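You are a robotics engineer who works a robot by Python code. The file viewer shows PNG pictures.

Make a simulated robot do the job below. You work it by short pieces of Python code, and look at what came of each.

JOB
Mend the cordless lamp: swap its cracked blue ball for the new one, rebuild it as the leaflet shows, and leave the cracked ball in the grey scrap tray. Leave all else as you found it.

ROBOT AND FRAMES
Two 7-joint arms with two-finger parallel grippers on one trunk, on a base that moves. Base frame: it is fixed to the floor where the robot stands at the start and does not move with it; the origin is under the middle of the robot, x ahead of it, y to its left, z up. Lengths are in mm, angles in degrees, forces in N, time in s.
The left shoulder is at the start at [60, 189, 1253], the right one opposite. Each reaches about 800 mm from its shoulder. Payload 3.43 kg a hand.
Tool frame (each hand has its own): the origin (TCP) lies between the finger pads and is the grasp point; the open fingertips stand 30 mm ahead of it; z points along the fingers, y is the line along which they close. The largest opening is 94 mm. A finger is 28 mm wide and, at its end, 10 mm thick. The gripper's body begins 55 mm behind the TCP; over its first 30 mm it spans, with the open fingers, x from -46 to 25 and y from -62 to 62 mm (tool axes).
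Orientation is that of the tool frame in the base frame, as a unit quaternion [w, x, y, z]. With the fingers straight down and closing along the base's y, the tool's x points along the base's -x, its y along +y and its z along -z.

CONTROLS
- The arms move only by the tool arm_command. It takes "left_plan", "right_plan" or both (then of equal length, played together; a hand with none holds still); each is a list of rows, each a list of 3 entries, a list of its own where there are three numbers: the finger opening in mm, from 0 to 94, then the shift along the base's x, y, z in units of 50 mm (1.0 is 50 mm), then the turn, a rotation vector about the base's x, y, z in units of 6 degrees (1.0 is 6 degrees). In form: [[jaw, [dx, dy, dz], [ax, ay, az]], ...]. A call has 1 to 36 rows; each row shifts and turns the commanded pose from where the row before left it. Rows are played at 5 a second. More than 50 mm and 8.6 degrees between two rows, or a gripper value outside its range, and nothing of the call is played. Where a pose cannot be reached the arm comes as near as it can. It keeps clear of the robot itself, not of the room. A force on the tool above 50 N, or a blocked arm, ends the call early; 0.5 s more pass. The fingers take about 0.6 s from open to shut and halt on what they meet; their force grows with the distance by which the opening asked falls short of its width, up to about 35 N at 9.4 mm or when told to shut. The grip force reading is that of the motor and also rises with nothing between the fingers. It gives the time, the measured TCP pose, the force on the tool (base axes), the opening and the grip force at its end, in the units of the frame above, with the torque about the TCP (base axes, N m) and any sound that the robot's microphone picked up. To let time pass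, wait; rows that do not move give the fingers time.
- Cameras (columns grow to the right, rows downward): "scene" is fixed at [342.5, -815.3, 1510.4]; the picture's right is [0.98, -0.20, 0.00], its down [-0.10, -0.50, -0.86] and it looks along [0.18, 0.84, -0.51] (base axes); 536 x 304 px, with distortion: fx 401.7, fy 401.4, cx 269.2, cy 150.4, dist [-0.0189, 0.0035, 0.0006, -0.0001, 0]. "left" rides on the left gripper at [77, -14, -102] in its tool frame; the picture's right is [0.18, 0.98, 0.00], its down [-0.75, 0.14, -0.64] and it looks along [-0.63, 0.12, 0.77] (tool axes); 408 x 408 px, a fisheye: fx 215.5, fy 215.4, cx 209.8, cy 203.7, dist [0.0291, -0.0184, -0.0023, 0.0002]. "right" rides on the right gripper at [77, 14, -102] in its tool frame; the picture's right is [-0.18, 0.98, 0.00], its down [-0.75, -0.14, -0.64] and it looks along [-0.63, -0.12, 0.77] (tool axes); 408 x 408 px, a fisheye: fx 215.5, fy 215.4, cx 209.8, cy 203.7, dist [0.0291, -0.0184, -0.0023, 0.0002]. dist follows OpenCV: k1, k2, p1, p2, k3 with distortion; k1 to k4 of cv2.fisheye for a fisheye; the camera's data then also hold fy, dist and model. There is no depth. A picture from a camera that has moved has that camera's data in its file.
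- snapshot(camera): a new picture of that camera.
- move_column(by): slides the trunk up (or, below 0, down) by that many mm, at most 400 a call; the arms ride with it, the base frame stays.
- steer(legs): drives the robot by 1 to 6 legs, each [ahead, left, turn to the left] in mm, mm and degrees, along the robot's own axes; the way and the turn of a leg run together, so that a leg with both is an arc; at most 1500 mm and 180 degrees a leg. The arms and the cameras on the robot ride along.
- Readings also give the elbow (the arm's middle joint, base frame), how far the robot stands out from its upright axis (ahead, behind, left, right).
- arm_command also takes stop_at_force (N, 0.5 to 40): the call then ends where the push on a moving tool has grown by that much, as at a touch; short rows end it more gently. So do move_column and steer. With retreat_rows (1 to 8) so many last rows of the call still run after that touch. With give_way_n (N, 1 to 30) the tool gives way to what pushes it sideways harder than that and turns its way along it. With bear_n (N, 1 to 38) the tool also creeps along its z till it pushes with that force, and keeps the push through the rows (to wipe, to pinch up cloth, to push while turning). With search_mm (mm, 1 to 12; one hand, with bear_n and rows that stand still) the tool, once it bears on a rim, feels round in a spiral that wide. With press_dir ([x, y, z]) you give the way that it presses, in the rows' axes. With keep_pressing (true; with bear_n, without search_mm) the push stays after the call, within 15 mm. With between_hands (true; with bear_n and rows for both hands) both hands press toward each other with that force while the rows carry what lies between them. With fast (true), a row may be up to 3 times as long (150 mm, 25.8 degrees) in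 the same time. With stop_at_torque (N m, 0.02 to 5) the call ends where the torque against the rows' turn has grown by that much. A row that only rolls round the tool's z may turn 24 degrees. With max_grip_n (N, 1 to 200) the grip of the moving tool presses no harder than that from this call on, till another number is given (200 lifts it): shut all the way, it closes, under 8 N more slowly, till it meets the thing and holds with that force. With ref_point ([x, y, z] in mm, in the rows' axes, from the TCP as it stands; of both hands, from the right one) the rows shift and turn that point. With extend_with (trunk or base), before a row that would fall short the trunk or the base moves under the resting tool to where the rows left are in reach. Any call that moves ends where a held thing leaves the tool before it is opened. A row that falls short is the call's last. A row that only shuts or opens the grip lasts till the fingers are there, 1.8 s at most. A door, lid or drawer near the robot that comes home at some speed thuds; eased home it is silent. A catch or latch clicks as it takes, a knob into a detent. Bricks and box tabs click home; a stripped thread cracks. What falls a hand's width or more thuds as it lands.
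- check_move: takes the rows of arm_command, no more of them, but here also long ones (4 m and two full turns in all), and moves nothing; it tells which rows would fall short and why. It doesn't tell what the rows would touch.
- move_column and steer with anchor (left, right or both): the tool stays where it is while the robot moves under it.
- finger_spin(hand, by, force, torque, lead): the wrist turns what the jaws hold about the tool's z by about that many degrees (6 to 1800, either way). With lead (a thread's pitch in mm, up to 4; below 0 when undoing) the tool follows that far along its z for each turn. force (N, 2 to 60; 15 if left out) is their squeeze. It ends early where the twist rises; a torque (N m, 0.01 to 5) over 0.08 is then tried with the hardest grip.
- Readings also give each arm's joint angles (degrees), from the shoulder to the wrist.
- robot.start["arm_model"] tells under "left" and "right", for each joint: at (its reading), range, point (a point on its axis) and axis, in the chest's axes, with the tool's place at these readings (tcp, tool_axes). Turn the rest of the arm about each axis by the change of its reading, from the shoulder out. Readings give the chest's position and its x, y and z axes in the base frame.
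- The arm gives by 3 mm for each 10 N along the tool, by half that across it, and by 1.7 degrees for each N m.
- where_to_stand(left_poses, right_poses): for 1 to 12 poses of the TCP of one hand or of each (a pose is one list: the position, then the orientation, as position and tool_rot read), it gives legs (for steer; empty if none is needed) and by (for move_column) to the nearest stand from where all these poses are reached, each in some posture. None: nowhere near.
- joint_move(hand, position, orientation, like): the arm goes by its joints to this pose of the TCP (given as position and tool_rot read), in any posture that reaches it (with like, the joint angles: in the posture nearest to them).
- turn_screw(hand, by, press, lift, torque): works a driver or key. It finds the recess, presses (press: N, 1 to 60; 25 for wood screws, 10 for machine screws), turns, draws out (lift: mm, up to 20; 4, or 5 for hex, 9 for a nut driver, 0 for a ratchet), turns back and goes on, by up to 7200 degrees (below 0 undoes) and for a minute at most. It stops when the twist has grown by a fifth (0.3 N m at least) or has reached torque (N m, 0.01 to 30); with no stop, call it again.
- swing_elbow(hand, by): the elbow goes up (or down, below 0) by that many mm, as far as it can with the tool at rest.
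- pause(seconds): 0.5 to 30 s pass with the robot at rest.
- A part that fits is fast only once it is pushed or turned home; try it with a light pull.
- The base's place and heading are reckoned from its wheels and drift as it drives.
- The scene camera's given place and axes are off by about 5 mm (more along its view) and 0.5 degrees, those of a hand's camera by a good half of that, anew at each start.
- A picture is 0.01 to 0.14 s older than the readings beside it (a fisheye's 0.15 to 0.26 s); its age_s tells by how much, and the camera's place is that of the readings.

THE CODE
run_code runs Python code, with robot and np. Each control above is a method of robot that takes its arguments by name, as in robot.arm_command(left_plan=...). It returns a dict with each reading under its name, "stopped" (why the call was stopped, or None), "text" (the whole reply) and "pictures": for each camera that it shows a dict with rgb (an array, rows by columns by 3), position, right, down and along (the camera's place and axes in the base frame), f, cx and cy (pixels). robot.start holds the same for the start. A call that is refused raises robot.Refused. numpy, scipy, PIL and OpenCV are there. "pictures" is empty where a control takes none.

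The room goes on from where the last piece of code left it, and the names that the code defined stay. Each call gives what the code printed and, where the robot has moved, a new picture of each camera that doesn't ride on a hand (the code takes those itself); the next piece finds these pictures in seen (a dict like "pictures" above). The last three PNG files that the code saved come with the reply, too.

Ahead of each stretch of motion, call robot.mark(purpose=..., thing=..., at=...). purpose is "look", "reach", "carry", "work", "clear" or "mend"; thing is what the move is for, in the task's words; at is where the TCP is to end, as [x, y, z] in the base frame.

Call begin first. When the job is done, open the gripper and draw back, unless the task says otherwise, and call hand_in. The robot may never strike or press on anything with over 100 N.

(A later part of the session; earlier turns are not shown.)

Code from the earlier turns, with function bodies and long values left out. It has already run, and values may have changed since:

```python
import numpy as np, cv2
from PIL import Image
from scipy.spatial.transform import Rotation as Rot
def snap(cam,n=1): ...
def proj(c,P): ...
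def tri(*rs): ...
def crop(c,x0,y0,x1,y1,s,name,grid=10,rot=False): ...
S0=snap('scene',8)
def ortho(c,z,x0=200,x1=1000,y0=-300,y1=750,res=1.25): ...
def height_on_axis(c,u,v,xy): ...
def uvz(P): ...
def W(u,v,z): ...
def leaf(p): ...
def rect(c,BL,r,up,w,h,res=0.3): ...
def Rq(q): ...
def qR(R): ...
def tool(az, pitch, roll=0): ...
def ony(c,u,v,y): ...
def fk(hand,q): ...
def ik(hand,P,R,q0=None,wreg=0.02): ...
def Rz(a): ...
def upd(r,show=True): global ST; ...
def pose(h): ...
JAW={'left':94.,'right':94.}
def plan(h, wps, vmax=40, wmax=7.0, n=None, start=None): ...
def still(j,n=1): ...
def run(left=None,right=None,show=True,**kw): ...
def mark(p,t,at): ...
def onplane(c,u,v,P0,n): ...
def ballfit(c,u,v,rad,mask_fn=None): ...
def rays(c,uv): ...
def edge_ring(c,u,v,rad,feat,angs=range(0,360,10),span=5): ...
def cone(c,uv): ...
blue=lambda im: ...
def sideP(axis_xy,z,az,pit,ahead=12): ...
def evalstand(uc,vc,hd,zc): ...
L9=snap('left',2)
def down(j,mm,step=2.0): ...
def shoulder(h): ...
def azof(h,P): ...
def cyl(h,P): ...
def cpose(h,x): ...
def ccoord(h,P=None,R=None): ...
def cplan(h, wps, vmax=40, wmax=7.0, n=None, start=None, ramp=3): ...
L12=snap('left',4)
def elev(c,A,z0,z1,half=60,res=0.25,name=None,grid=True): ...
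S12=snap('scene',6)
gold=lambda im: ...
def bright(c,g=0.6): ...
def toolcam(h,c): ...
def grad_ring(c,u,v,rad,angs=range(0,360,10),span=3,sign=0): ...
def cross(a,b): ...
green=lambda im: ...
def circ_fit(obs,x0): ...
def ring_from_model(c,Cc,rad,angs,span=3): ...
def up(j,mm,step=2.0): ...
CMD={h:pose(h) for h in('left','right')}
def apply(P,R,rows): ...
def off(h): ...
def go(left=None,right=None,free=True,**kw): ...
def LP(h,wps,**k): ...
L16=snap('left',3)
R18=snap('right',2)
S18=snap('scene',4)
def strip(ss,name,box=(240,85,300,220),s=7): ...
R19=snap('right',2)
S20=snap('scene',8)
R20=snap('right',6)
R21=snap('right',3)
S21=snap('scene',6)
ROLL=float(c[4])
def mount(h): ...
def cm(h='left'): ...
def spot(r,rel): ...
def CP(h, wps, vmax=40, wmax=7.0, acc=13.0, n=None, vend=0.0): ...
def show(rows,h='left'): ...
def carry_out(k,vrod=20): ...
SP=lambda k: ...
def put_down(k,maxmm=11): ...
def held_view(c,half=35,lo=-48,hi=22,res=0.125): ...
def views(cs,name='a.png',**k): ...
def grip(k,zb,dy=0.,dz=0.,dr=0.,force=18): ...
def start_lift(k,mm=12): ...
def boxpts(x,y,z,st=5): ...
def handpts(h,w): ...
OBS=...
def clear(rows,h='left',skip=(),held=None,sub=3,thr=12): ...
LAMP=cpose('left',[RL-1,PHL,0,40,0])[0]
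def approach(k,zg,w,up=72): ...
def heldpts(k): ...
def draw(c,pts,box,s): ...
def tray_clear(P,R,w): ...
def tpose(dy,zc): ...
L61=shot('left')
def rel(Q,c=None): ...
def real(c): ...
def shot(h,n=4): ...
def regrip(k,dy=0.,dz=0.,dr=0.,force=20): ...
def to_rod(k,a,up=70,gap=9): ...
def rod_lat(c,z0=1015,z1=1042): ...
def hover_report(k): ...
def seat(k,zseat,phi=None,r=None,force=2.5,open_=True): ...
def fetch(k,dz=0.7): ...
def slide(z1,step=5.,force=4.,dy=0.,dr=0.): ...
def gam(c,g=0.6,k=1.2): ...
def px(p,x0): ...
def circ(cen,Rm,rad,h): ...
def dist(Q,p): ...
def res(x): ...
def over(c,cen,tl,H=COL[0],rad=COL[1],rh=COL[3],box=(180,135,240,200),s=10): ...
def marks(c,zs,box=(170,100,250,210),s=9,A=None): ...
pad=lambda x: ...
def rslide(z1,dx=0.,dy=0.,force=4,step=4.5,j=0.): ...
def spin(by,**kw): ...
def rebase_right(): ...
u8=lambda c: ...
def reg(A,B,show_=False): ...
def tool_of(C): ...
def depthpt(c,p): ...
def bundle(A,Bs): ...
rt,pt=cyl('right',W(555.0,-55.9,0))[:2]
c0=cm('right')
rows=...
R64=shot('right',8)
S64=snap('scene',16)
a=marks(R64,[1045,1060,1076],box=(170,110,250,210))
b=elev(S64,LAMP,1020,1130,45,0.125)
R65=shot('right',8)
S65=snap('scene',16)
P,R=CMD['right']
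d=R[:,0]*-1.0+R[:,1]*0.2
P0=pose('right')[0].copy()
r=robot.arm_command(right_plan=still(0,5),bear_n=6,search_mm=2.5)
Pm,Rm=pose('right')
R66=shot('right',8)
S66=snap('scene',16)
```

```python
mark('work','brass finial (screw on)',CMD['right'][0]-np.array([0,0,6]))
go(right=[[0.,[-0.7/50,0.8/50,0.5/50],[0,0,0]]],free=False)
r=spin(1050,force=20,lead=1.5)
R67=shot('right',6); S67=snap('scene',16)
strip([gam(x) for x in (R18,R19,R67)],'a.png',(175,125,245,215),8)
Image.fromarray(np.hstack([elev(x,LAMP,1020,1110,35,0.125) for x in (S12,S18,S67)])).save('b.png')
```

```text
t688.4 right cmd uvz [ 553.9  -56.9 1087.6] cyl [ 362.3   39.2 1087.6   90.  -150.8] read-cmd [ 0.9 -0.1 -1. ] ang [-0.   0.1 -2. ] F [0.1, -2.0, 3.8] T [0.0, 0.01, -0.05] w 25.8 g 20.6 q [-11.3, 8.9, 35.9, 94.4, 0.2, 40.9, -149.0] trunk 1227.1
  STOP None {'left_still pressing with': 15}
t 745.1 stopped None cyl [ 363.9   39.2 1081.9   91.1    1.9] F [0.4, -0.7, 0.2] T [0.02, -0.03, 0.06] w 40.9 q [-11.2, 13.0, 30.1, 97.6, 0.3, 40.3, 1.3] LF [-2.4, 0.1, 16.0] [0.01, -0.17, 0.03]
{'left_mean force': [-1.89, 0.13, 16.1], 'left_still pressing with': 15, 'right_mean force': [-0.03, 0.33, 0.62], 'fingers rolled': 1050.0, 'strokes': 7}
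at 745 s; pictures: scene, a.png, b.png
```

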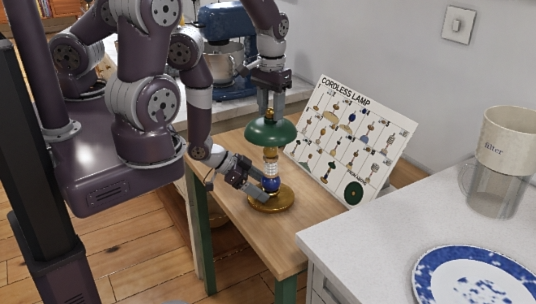

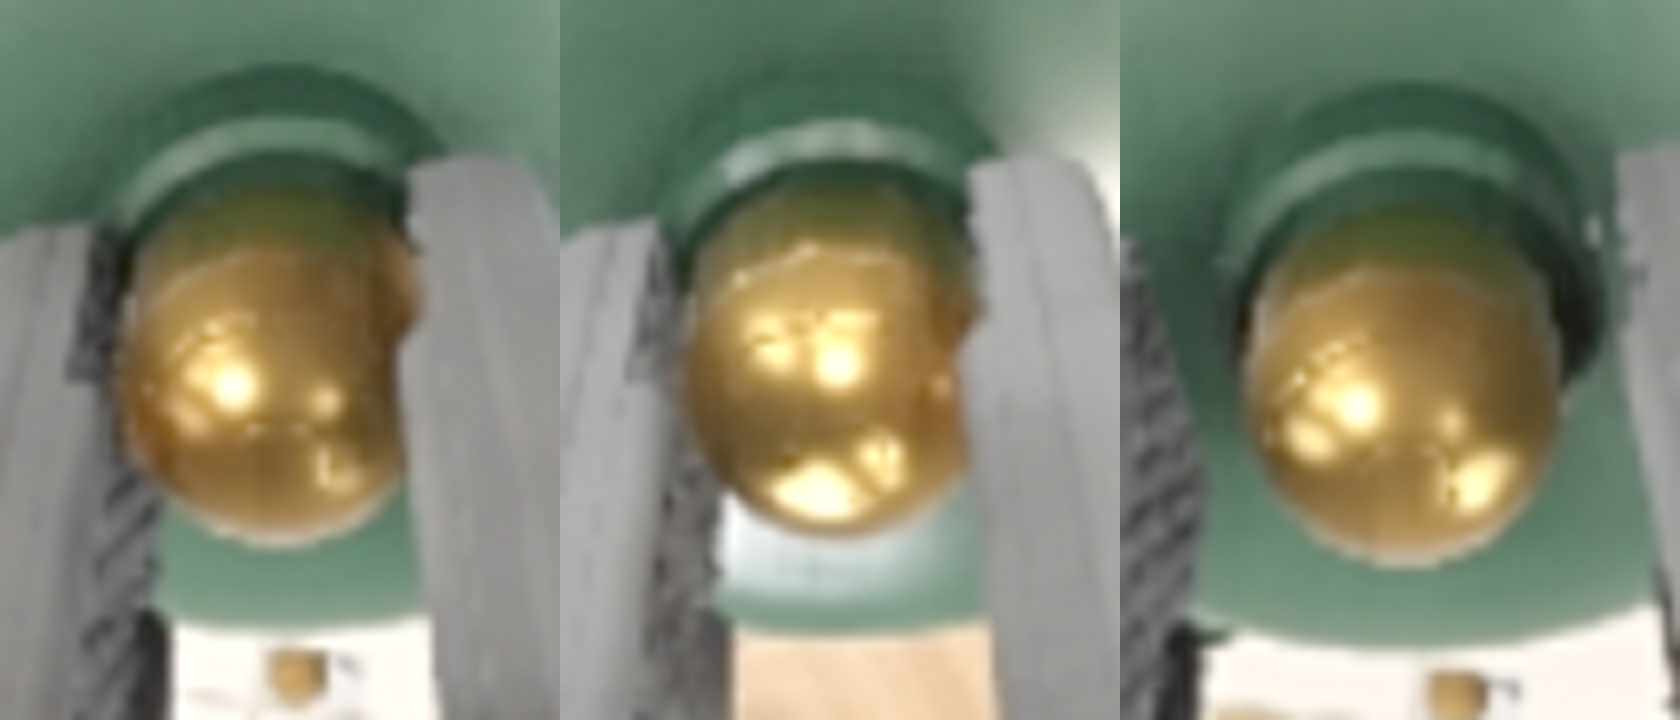

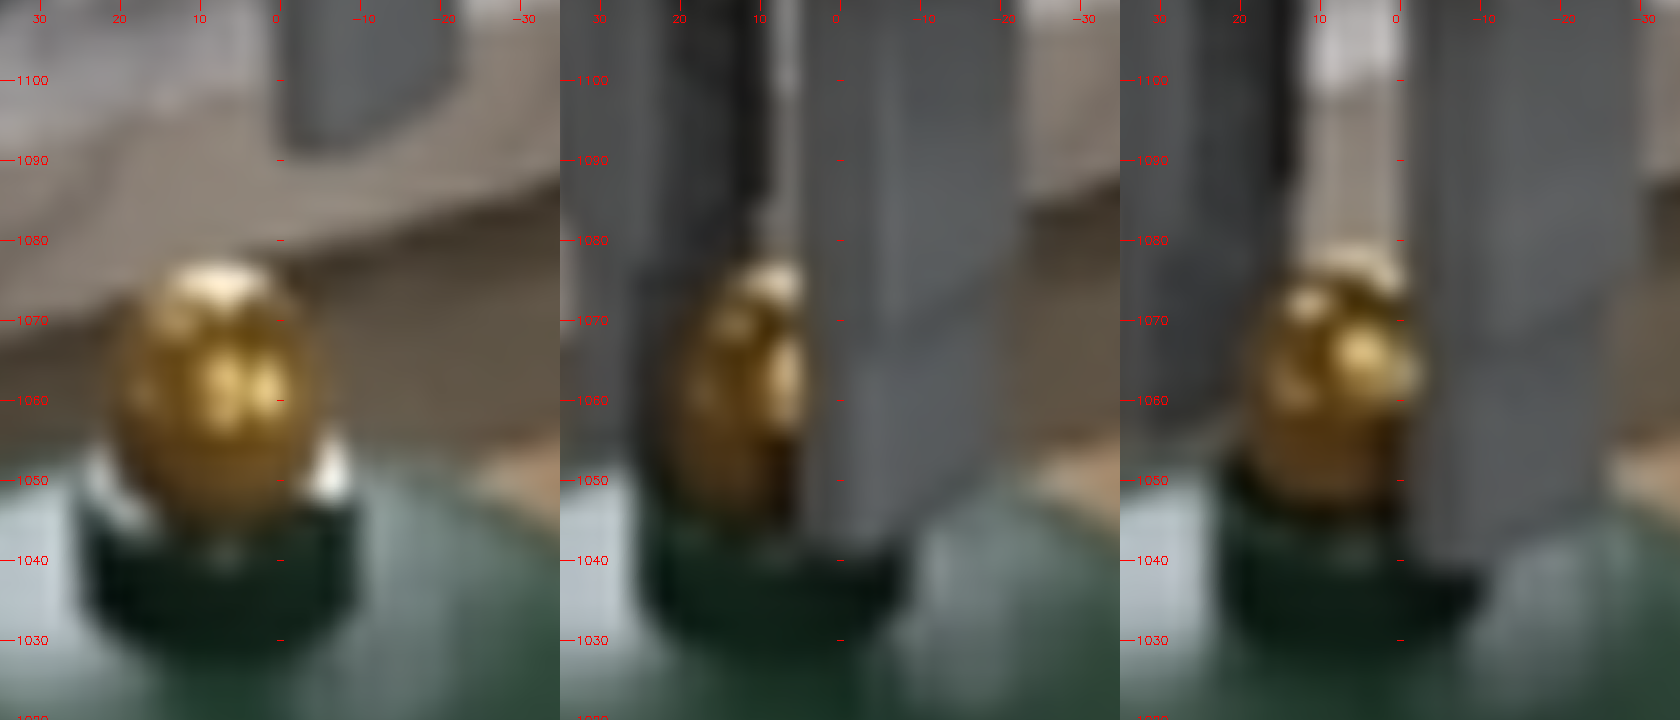

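```python
r=spin(900,force=20,torque=0.3,lead=1.25)
R68=shot('right',6); S68=snap('scene',16)
strip([gam(x) for x in (R18,R67,R68)],'a.png',(175,125,245,215),8)
Image.fromarray(np.hstack([elev(x,LAMP,1020,1110,35,0.125) for x in (S12,S67,S68)])).save('b.png')
```

```text
t 778.2 stopped the twist at the wrist rose to the torque asked for cyl [ 364.3   39.3 1081.1   91.1   -9. ] F [0.1, 0.1, -0.1] T [0.03, -0.02, -0.02] w 40.9 q [-11.4, 13.6, 29.6, 97.8, -0.2, 40.3, -8.9] LF [-2.4, 0.8, 15.2] [0.0, -0.2, -0.03]
{'left_mean force': [-1.66, 0.21, 16.08], 'left_still pressing with': 15, 'right_mean force': [-0.02, 0.29, -0.12], 'fingers rolled': 398.0, 'strokes': 5}
at 778 s; pictures: scene, a.png, b.png
```

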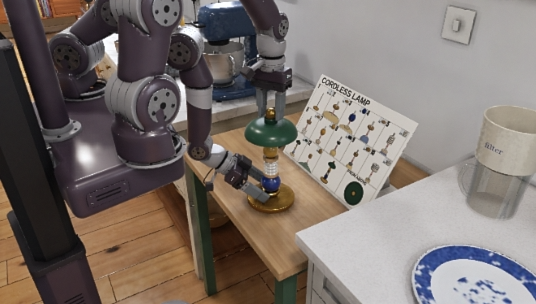

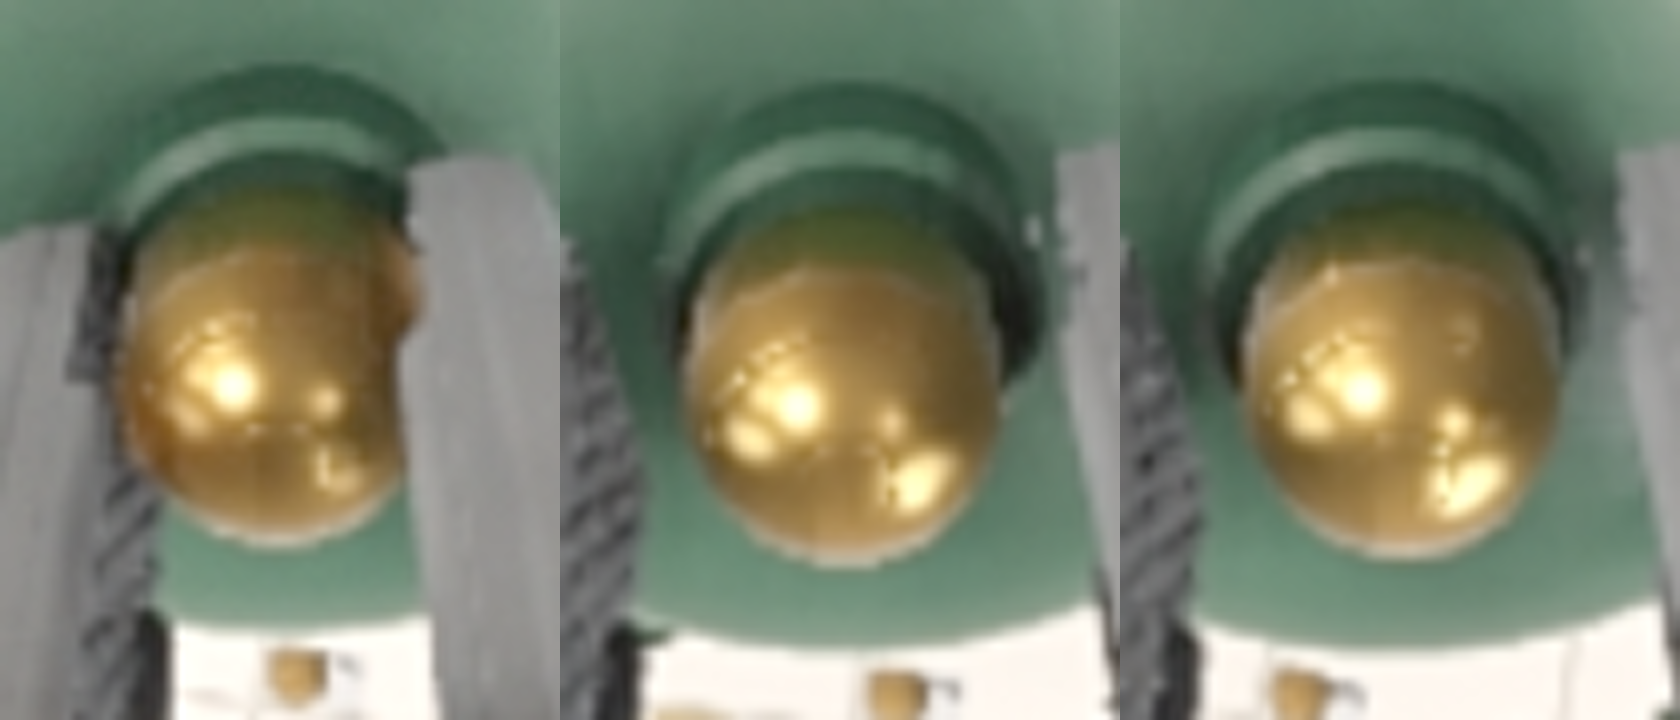

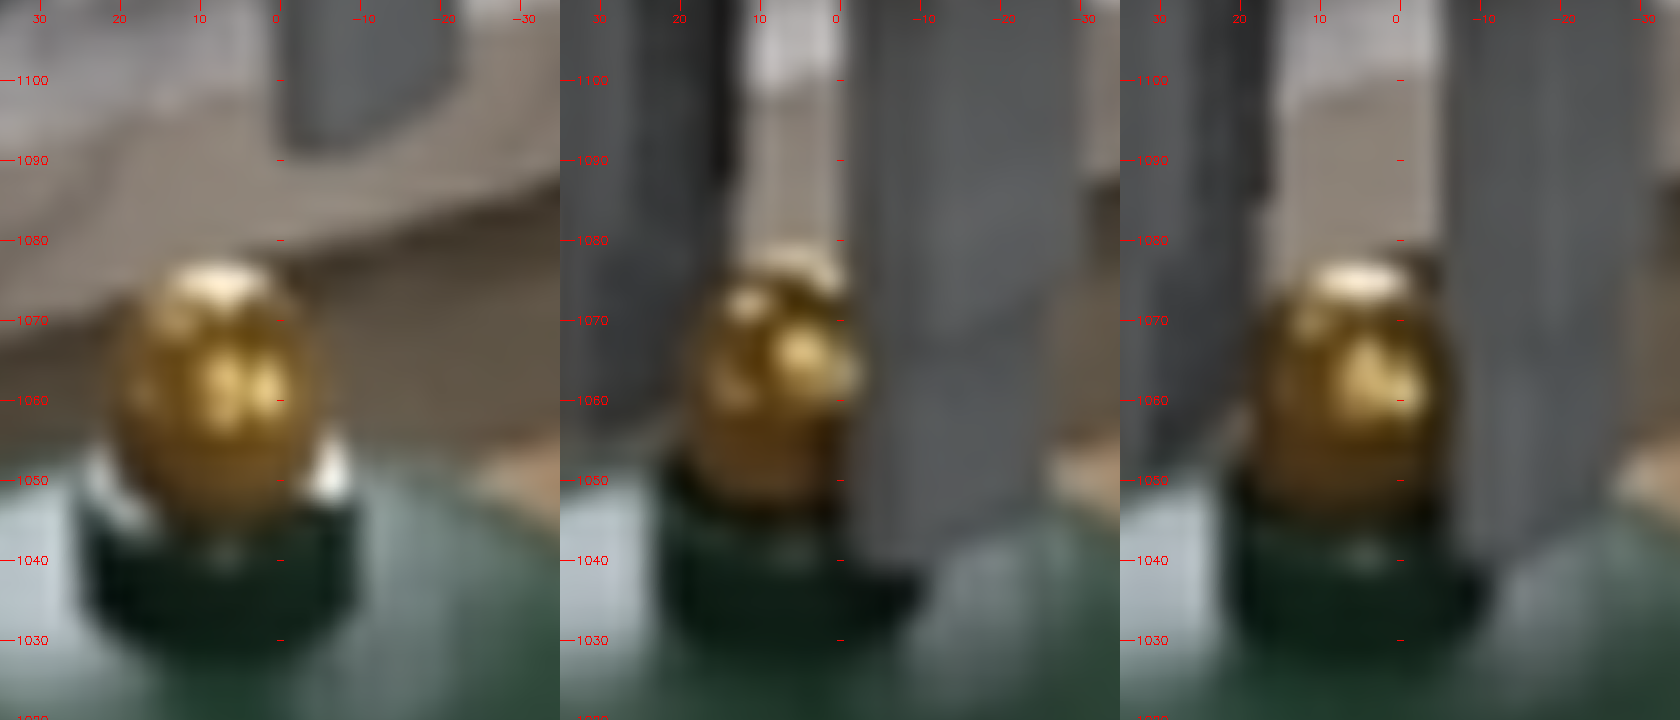

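```python
Pm,Rm=pose('right'); CMD['right']=(Pm-np.array([0.3,0.5,-0.5]),Rot.from_rotvec(np.radians([0,0.2,0])).inv().as_matrix()@Rm); c0=cm('right'); print(c0.round(1))
OBS['fin']=(LAMP,14,1046,1075)
wr=[(c0[0],c0[1],1165,90,c0[4],60,35),(330,8,1160,90,c0[4],70,0)]
wl=[(437,-12.85,850,40,0,75,10,14),(375,-12.8,885,40,0,75,30,26),(320,-9,925,40,0,75,0,26)]
JAW['left']=75.
n=max(len(CP('right',wr,vmax=34)),len(CP('left',wl,vmax=34)))
rr_=CP('right',wr,vmax=34,n=n); rl_=CP('left',wl,vmax=34,n=n)
show(rr_,'right'); clear(rr_,'right',thr=20); show(rl_); b=clear(rl_,thr=20)
ck=robot.check_move(left_plan=rl_,right_plan=rr_); print(ck['text'][:600])
```

```text
[ 363.8   39.3 1081.6   91.    -9. ]
11 (364,39.3,1087) (364,39.3,1104) (364,39.3,1133) (361,37.1,1160) (356,32.2,1164) (351,27.1,1163) (345,21.9,1162) (339,16.6,1161) (334,11.9,1161) (331,9.0,1160) (330,8.0,1160)
tight: {('finger', 'rod'): (14.5, 1), ('finger', 'dome'): (18.2, 1), ('finger', 'neck'): (6.5, 1), ('finger', 'fin'): (5.5, 1)}
11 (437,-12.9,830) (437,-12.8,841) (431,-12.8,853) (418,-12.8,861) (400,-12.8,871) (382,-12.6,882) (365,-12.0,893) (348,-11.0,904) (333,-9.9,916) (323,-9.2,923) (320,-9.0,925)
tight: {('finger', 'foot'): (-0.2, 1), ('finger', 'cup'): (12.4, 1), ('finger', 'ball'): (8.3, 1), ('finger', 'balltop'): (18.0, 3), ('finger', 'table'): (19.3, 1)}
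left hand would fall short: row 10, 11 (row 10: the arm would meet the robot's body; short by 12.0 mm and 1.0 degrees; the last pose is in reach with the trunk moved by 50.0 mm; with extend_with the robot looks for a place from which the rows are in reach)
at 778 s; pictures: scene
```

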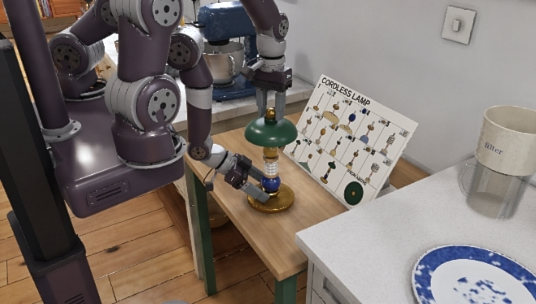

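```python
wl=[(437,-12.85,850,40,0,75,10,14),(380,-12.8,882,40,0,75,22,26),(368,6,915,40,0,75,0,30)]
n=max(len(CP('right',wr,vmax=34)),len(CP('left',wl,vmax=34)))
rr_=CP('right',wr,vmax=34,n=n); rl_=CP('left',wl,vmax=34,n=n)
show(rl_); b=clear(rl_,thr=20)
ck=robot.check_move(left_plan=rl_,right_plan=rr_); print(ck['text'][:400])
if 'short' not in ck['text']:
    mark('clear','lamp',apply(*CMD['right'],rr_)[0])
    r=go(left=rl_,right=rr_,max_grip_n=200)
    L70=shot('left',8); R70=shot('right',8); S70=snap('scene',16)
    Image.fromarray(np.hstack([np.rot90(u8(L70),2),u8(R70)])).resize((1632,816),Image.LANCZOS).save('a.png')
    Image.fromarray(np.hstack([elev(x,LAMP,750,1100,110,0.35) for x in (S0,S70)])).save('b.png')
```

```text
11 (437,-12.8,831) (437,-12.8,845) (426,-12.8,856) (408,-12.8,867) (387,-12.3,879) (378,-9.2,888) (375,-5.2,895) (373,-1.1,902) (370,2.7,909) (369,5.2,914) (368,6.0,915)
tight: {('finger', 'foot'): (0.2, 1), ('finger', 'cup'): (12.4, 1), ('finger', 'ball'): (8.3, 1), ('finger', 'balltop'): (18.3, 3), ('finger', 'table'): (19.7, 1)}
every row is in reach
t781.4 left cmd uvz [509.7 107.  915. ] cyl [368.   6. 915.  40.  -0.] read-cmd [-1.4 -1.1  0.9] ang [ 0.2 -0.1 -0.1] F [-0.1, -0.8, 0.7] T [-0.03, -0.02, 0.0] w 74.8 g 0.1 q [-22.0, 28.0, 66.8, 97.1, 0.2, -62.2, -0.2] trunk 1227.2
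t781.4 right cmd uvz [ 543.6 -245.6 1160. ] cyl [ 330.    8. 1160.   90.   -9.] read-cmd [ 0.3 -1.8 -1.3] ang [ 0.1  0.4 -0.1] F [0.6, 0.3, -0.4] T [0.01, 0.05, -0.04] w 70.0 g 0.0 q [20.1, 0.6, 25.3, 104.8, 0.0, 49.6, -9.2] trunk 1227.2
at 781 s; pictures: scene, a.png, b.png
```

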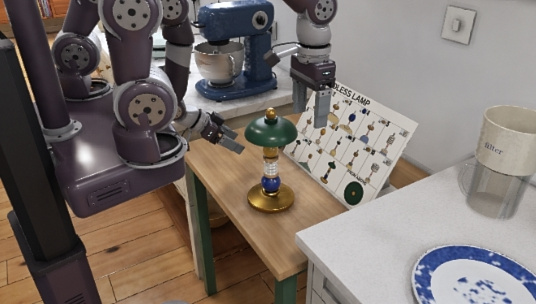

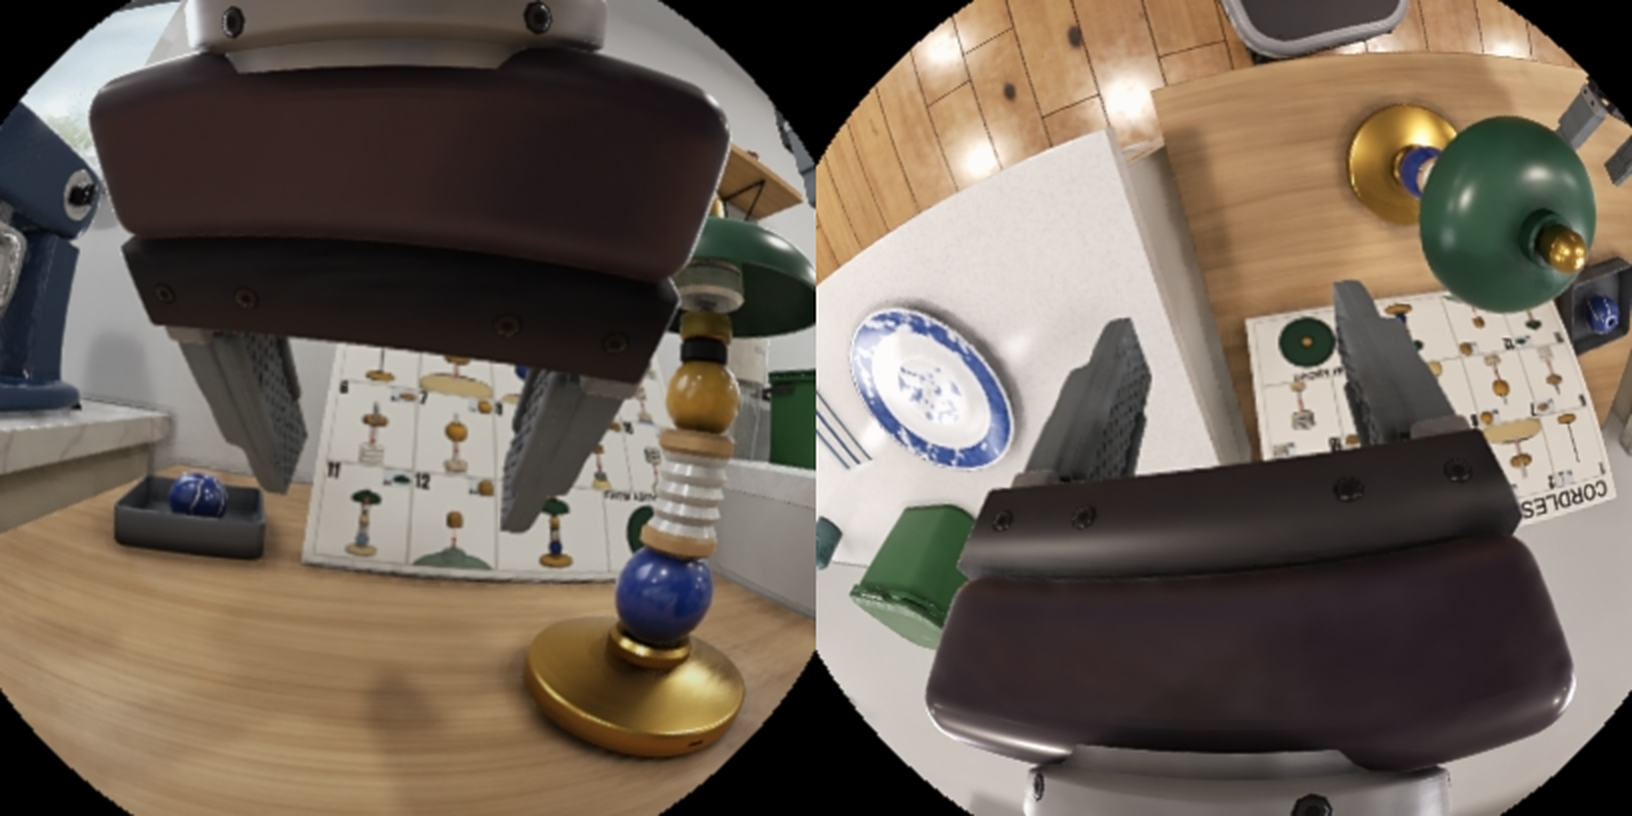

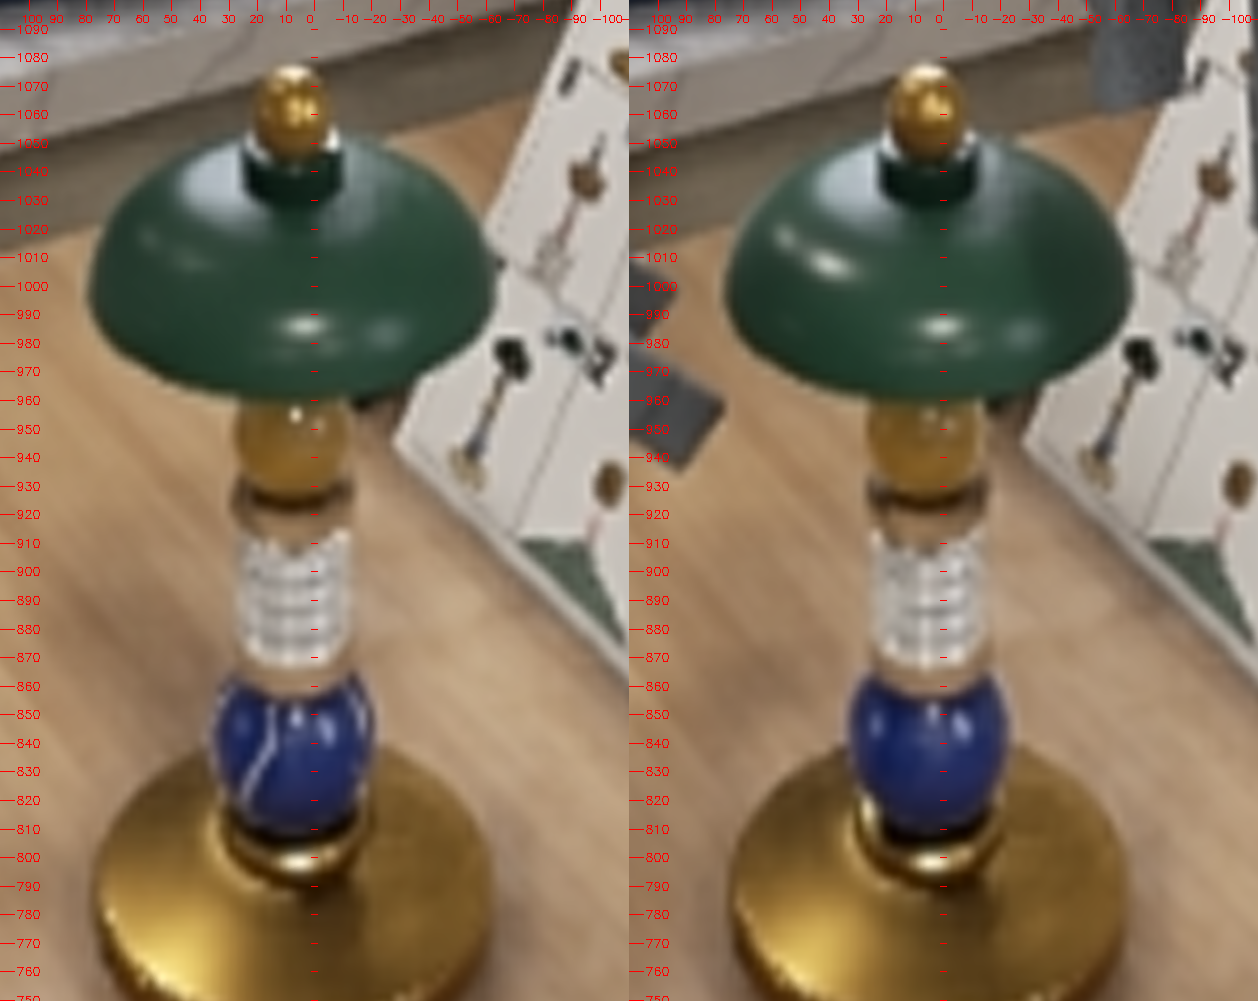

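```python
Image.fromarray(np.vstack([u8(S0),u8(S70)])).resize((1072,1216),Image.LANCZOS).save('a.png')
def unroll(c,rad=70,z0=775,z1=795):
    az=np.radians(np.arange(90,290,0.125)); zs=np.arange(z1,z0,-0.15)
    P=np.stack([np.broadcast_to(LAMP[0]+rad*np.cos(az),(len(zs),len(az))),np.broadcast_to(LAMP[1]+rad*np.sin(az),(len(zs),len(az))),np.broadcast_to(zs[:,None],(len(zs),len(az)))],2)
    q=proj(c,P.reshape(-1,3)).reshape(len(zs),len(az),2).astype('float32')
    im=cv2.remap(np.clip(gam(c)['rgb'],0,255).astype('uint8'),q[...,0],q[...,1],cv2.INTER_CUBIC)
    for a in range(90,290,10): cv2.putText(im,str(a),((a-90)*8,12),0,.4,(255,0,0),1)
    return im
Image.fromarray(np.vstack([unroll(x) for x in (L9,L12,L16,L61,L70)])).save('b.png')
```

```text
at 781 s; pictures: a.png, b.png
```

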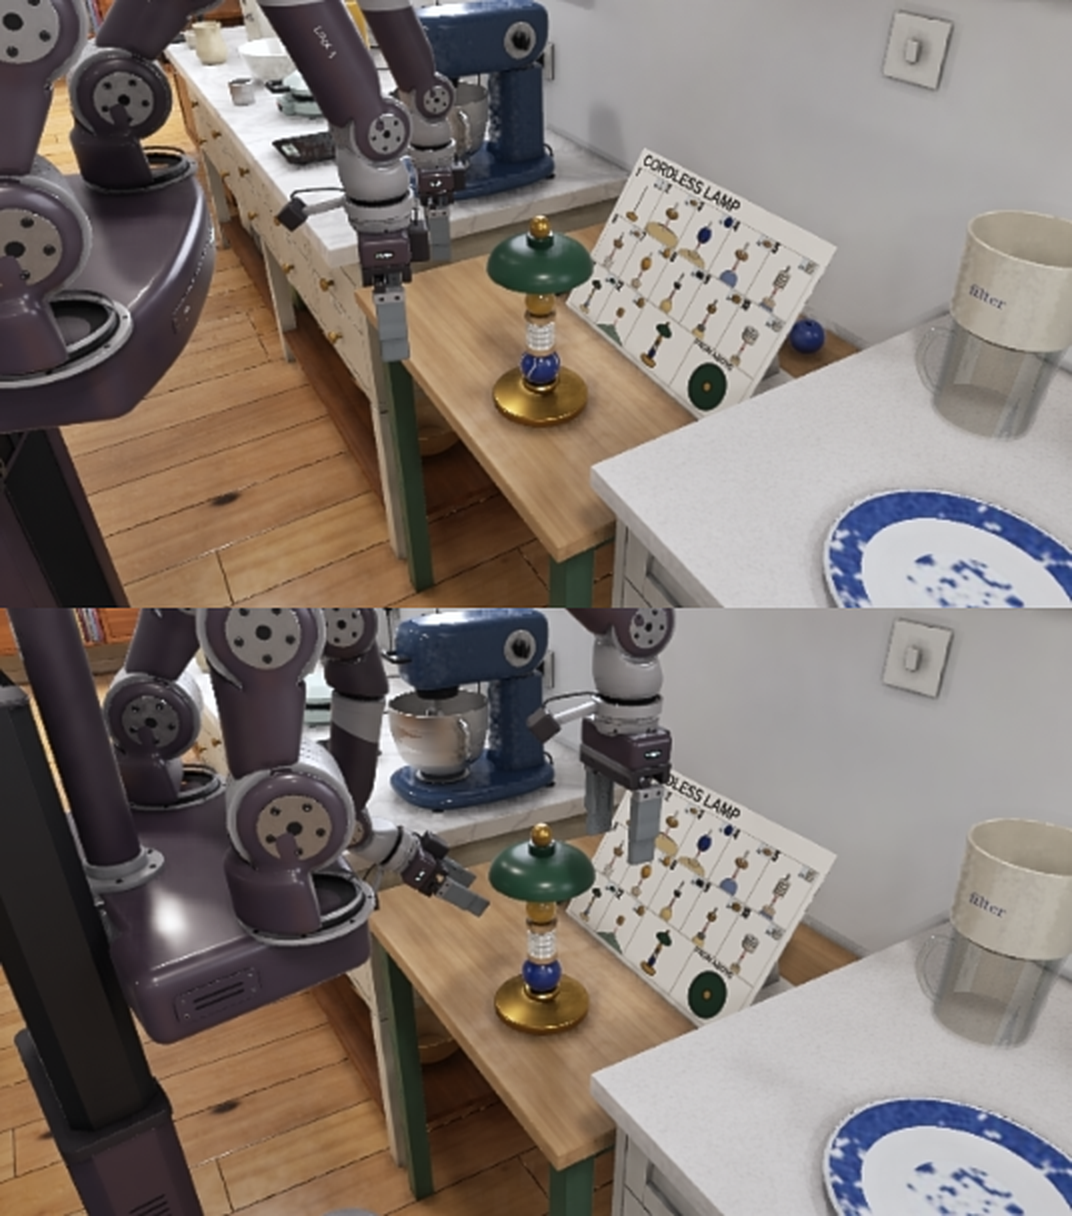

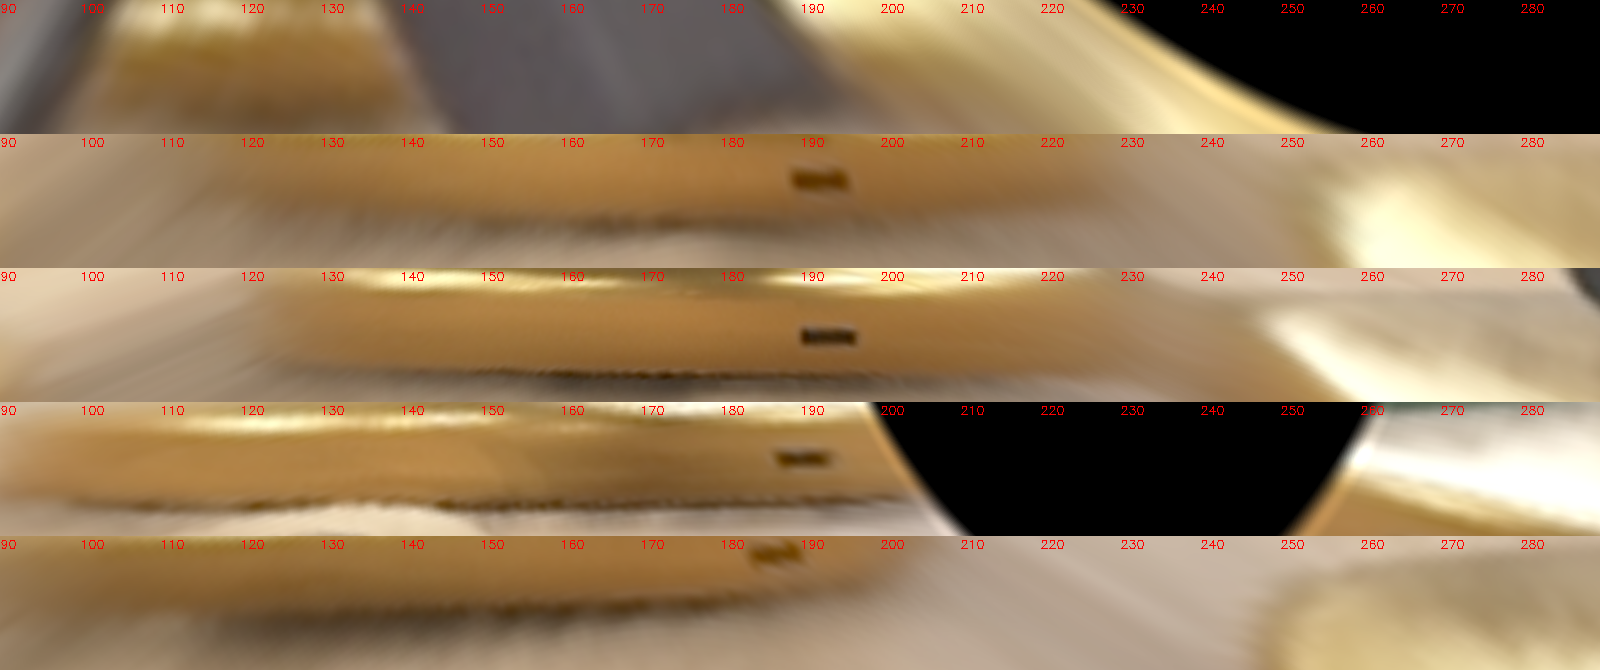

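Request:
hand_in()

```text
Handed in.
```

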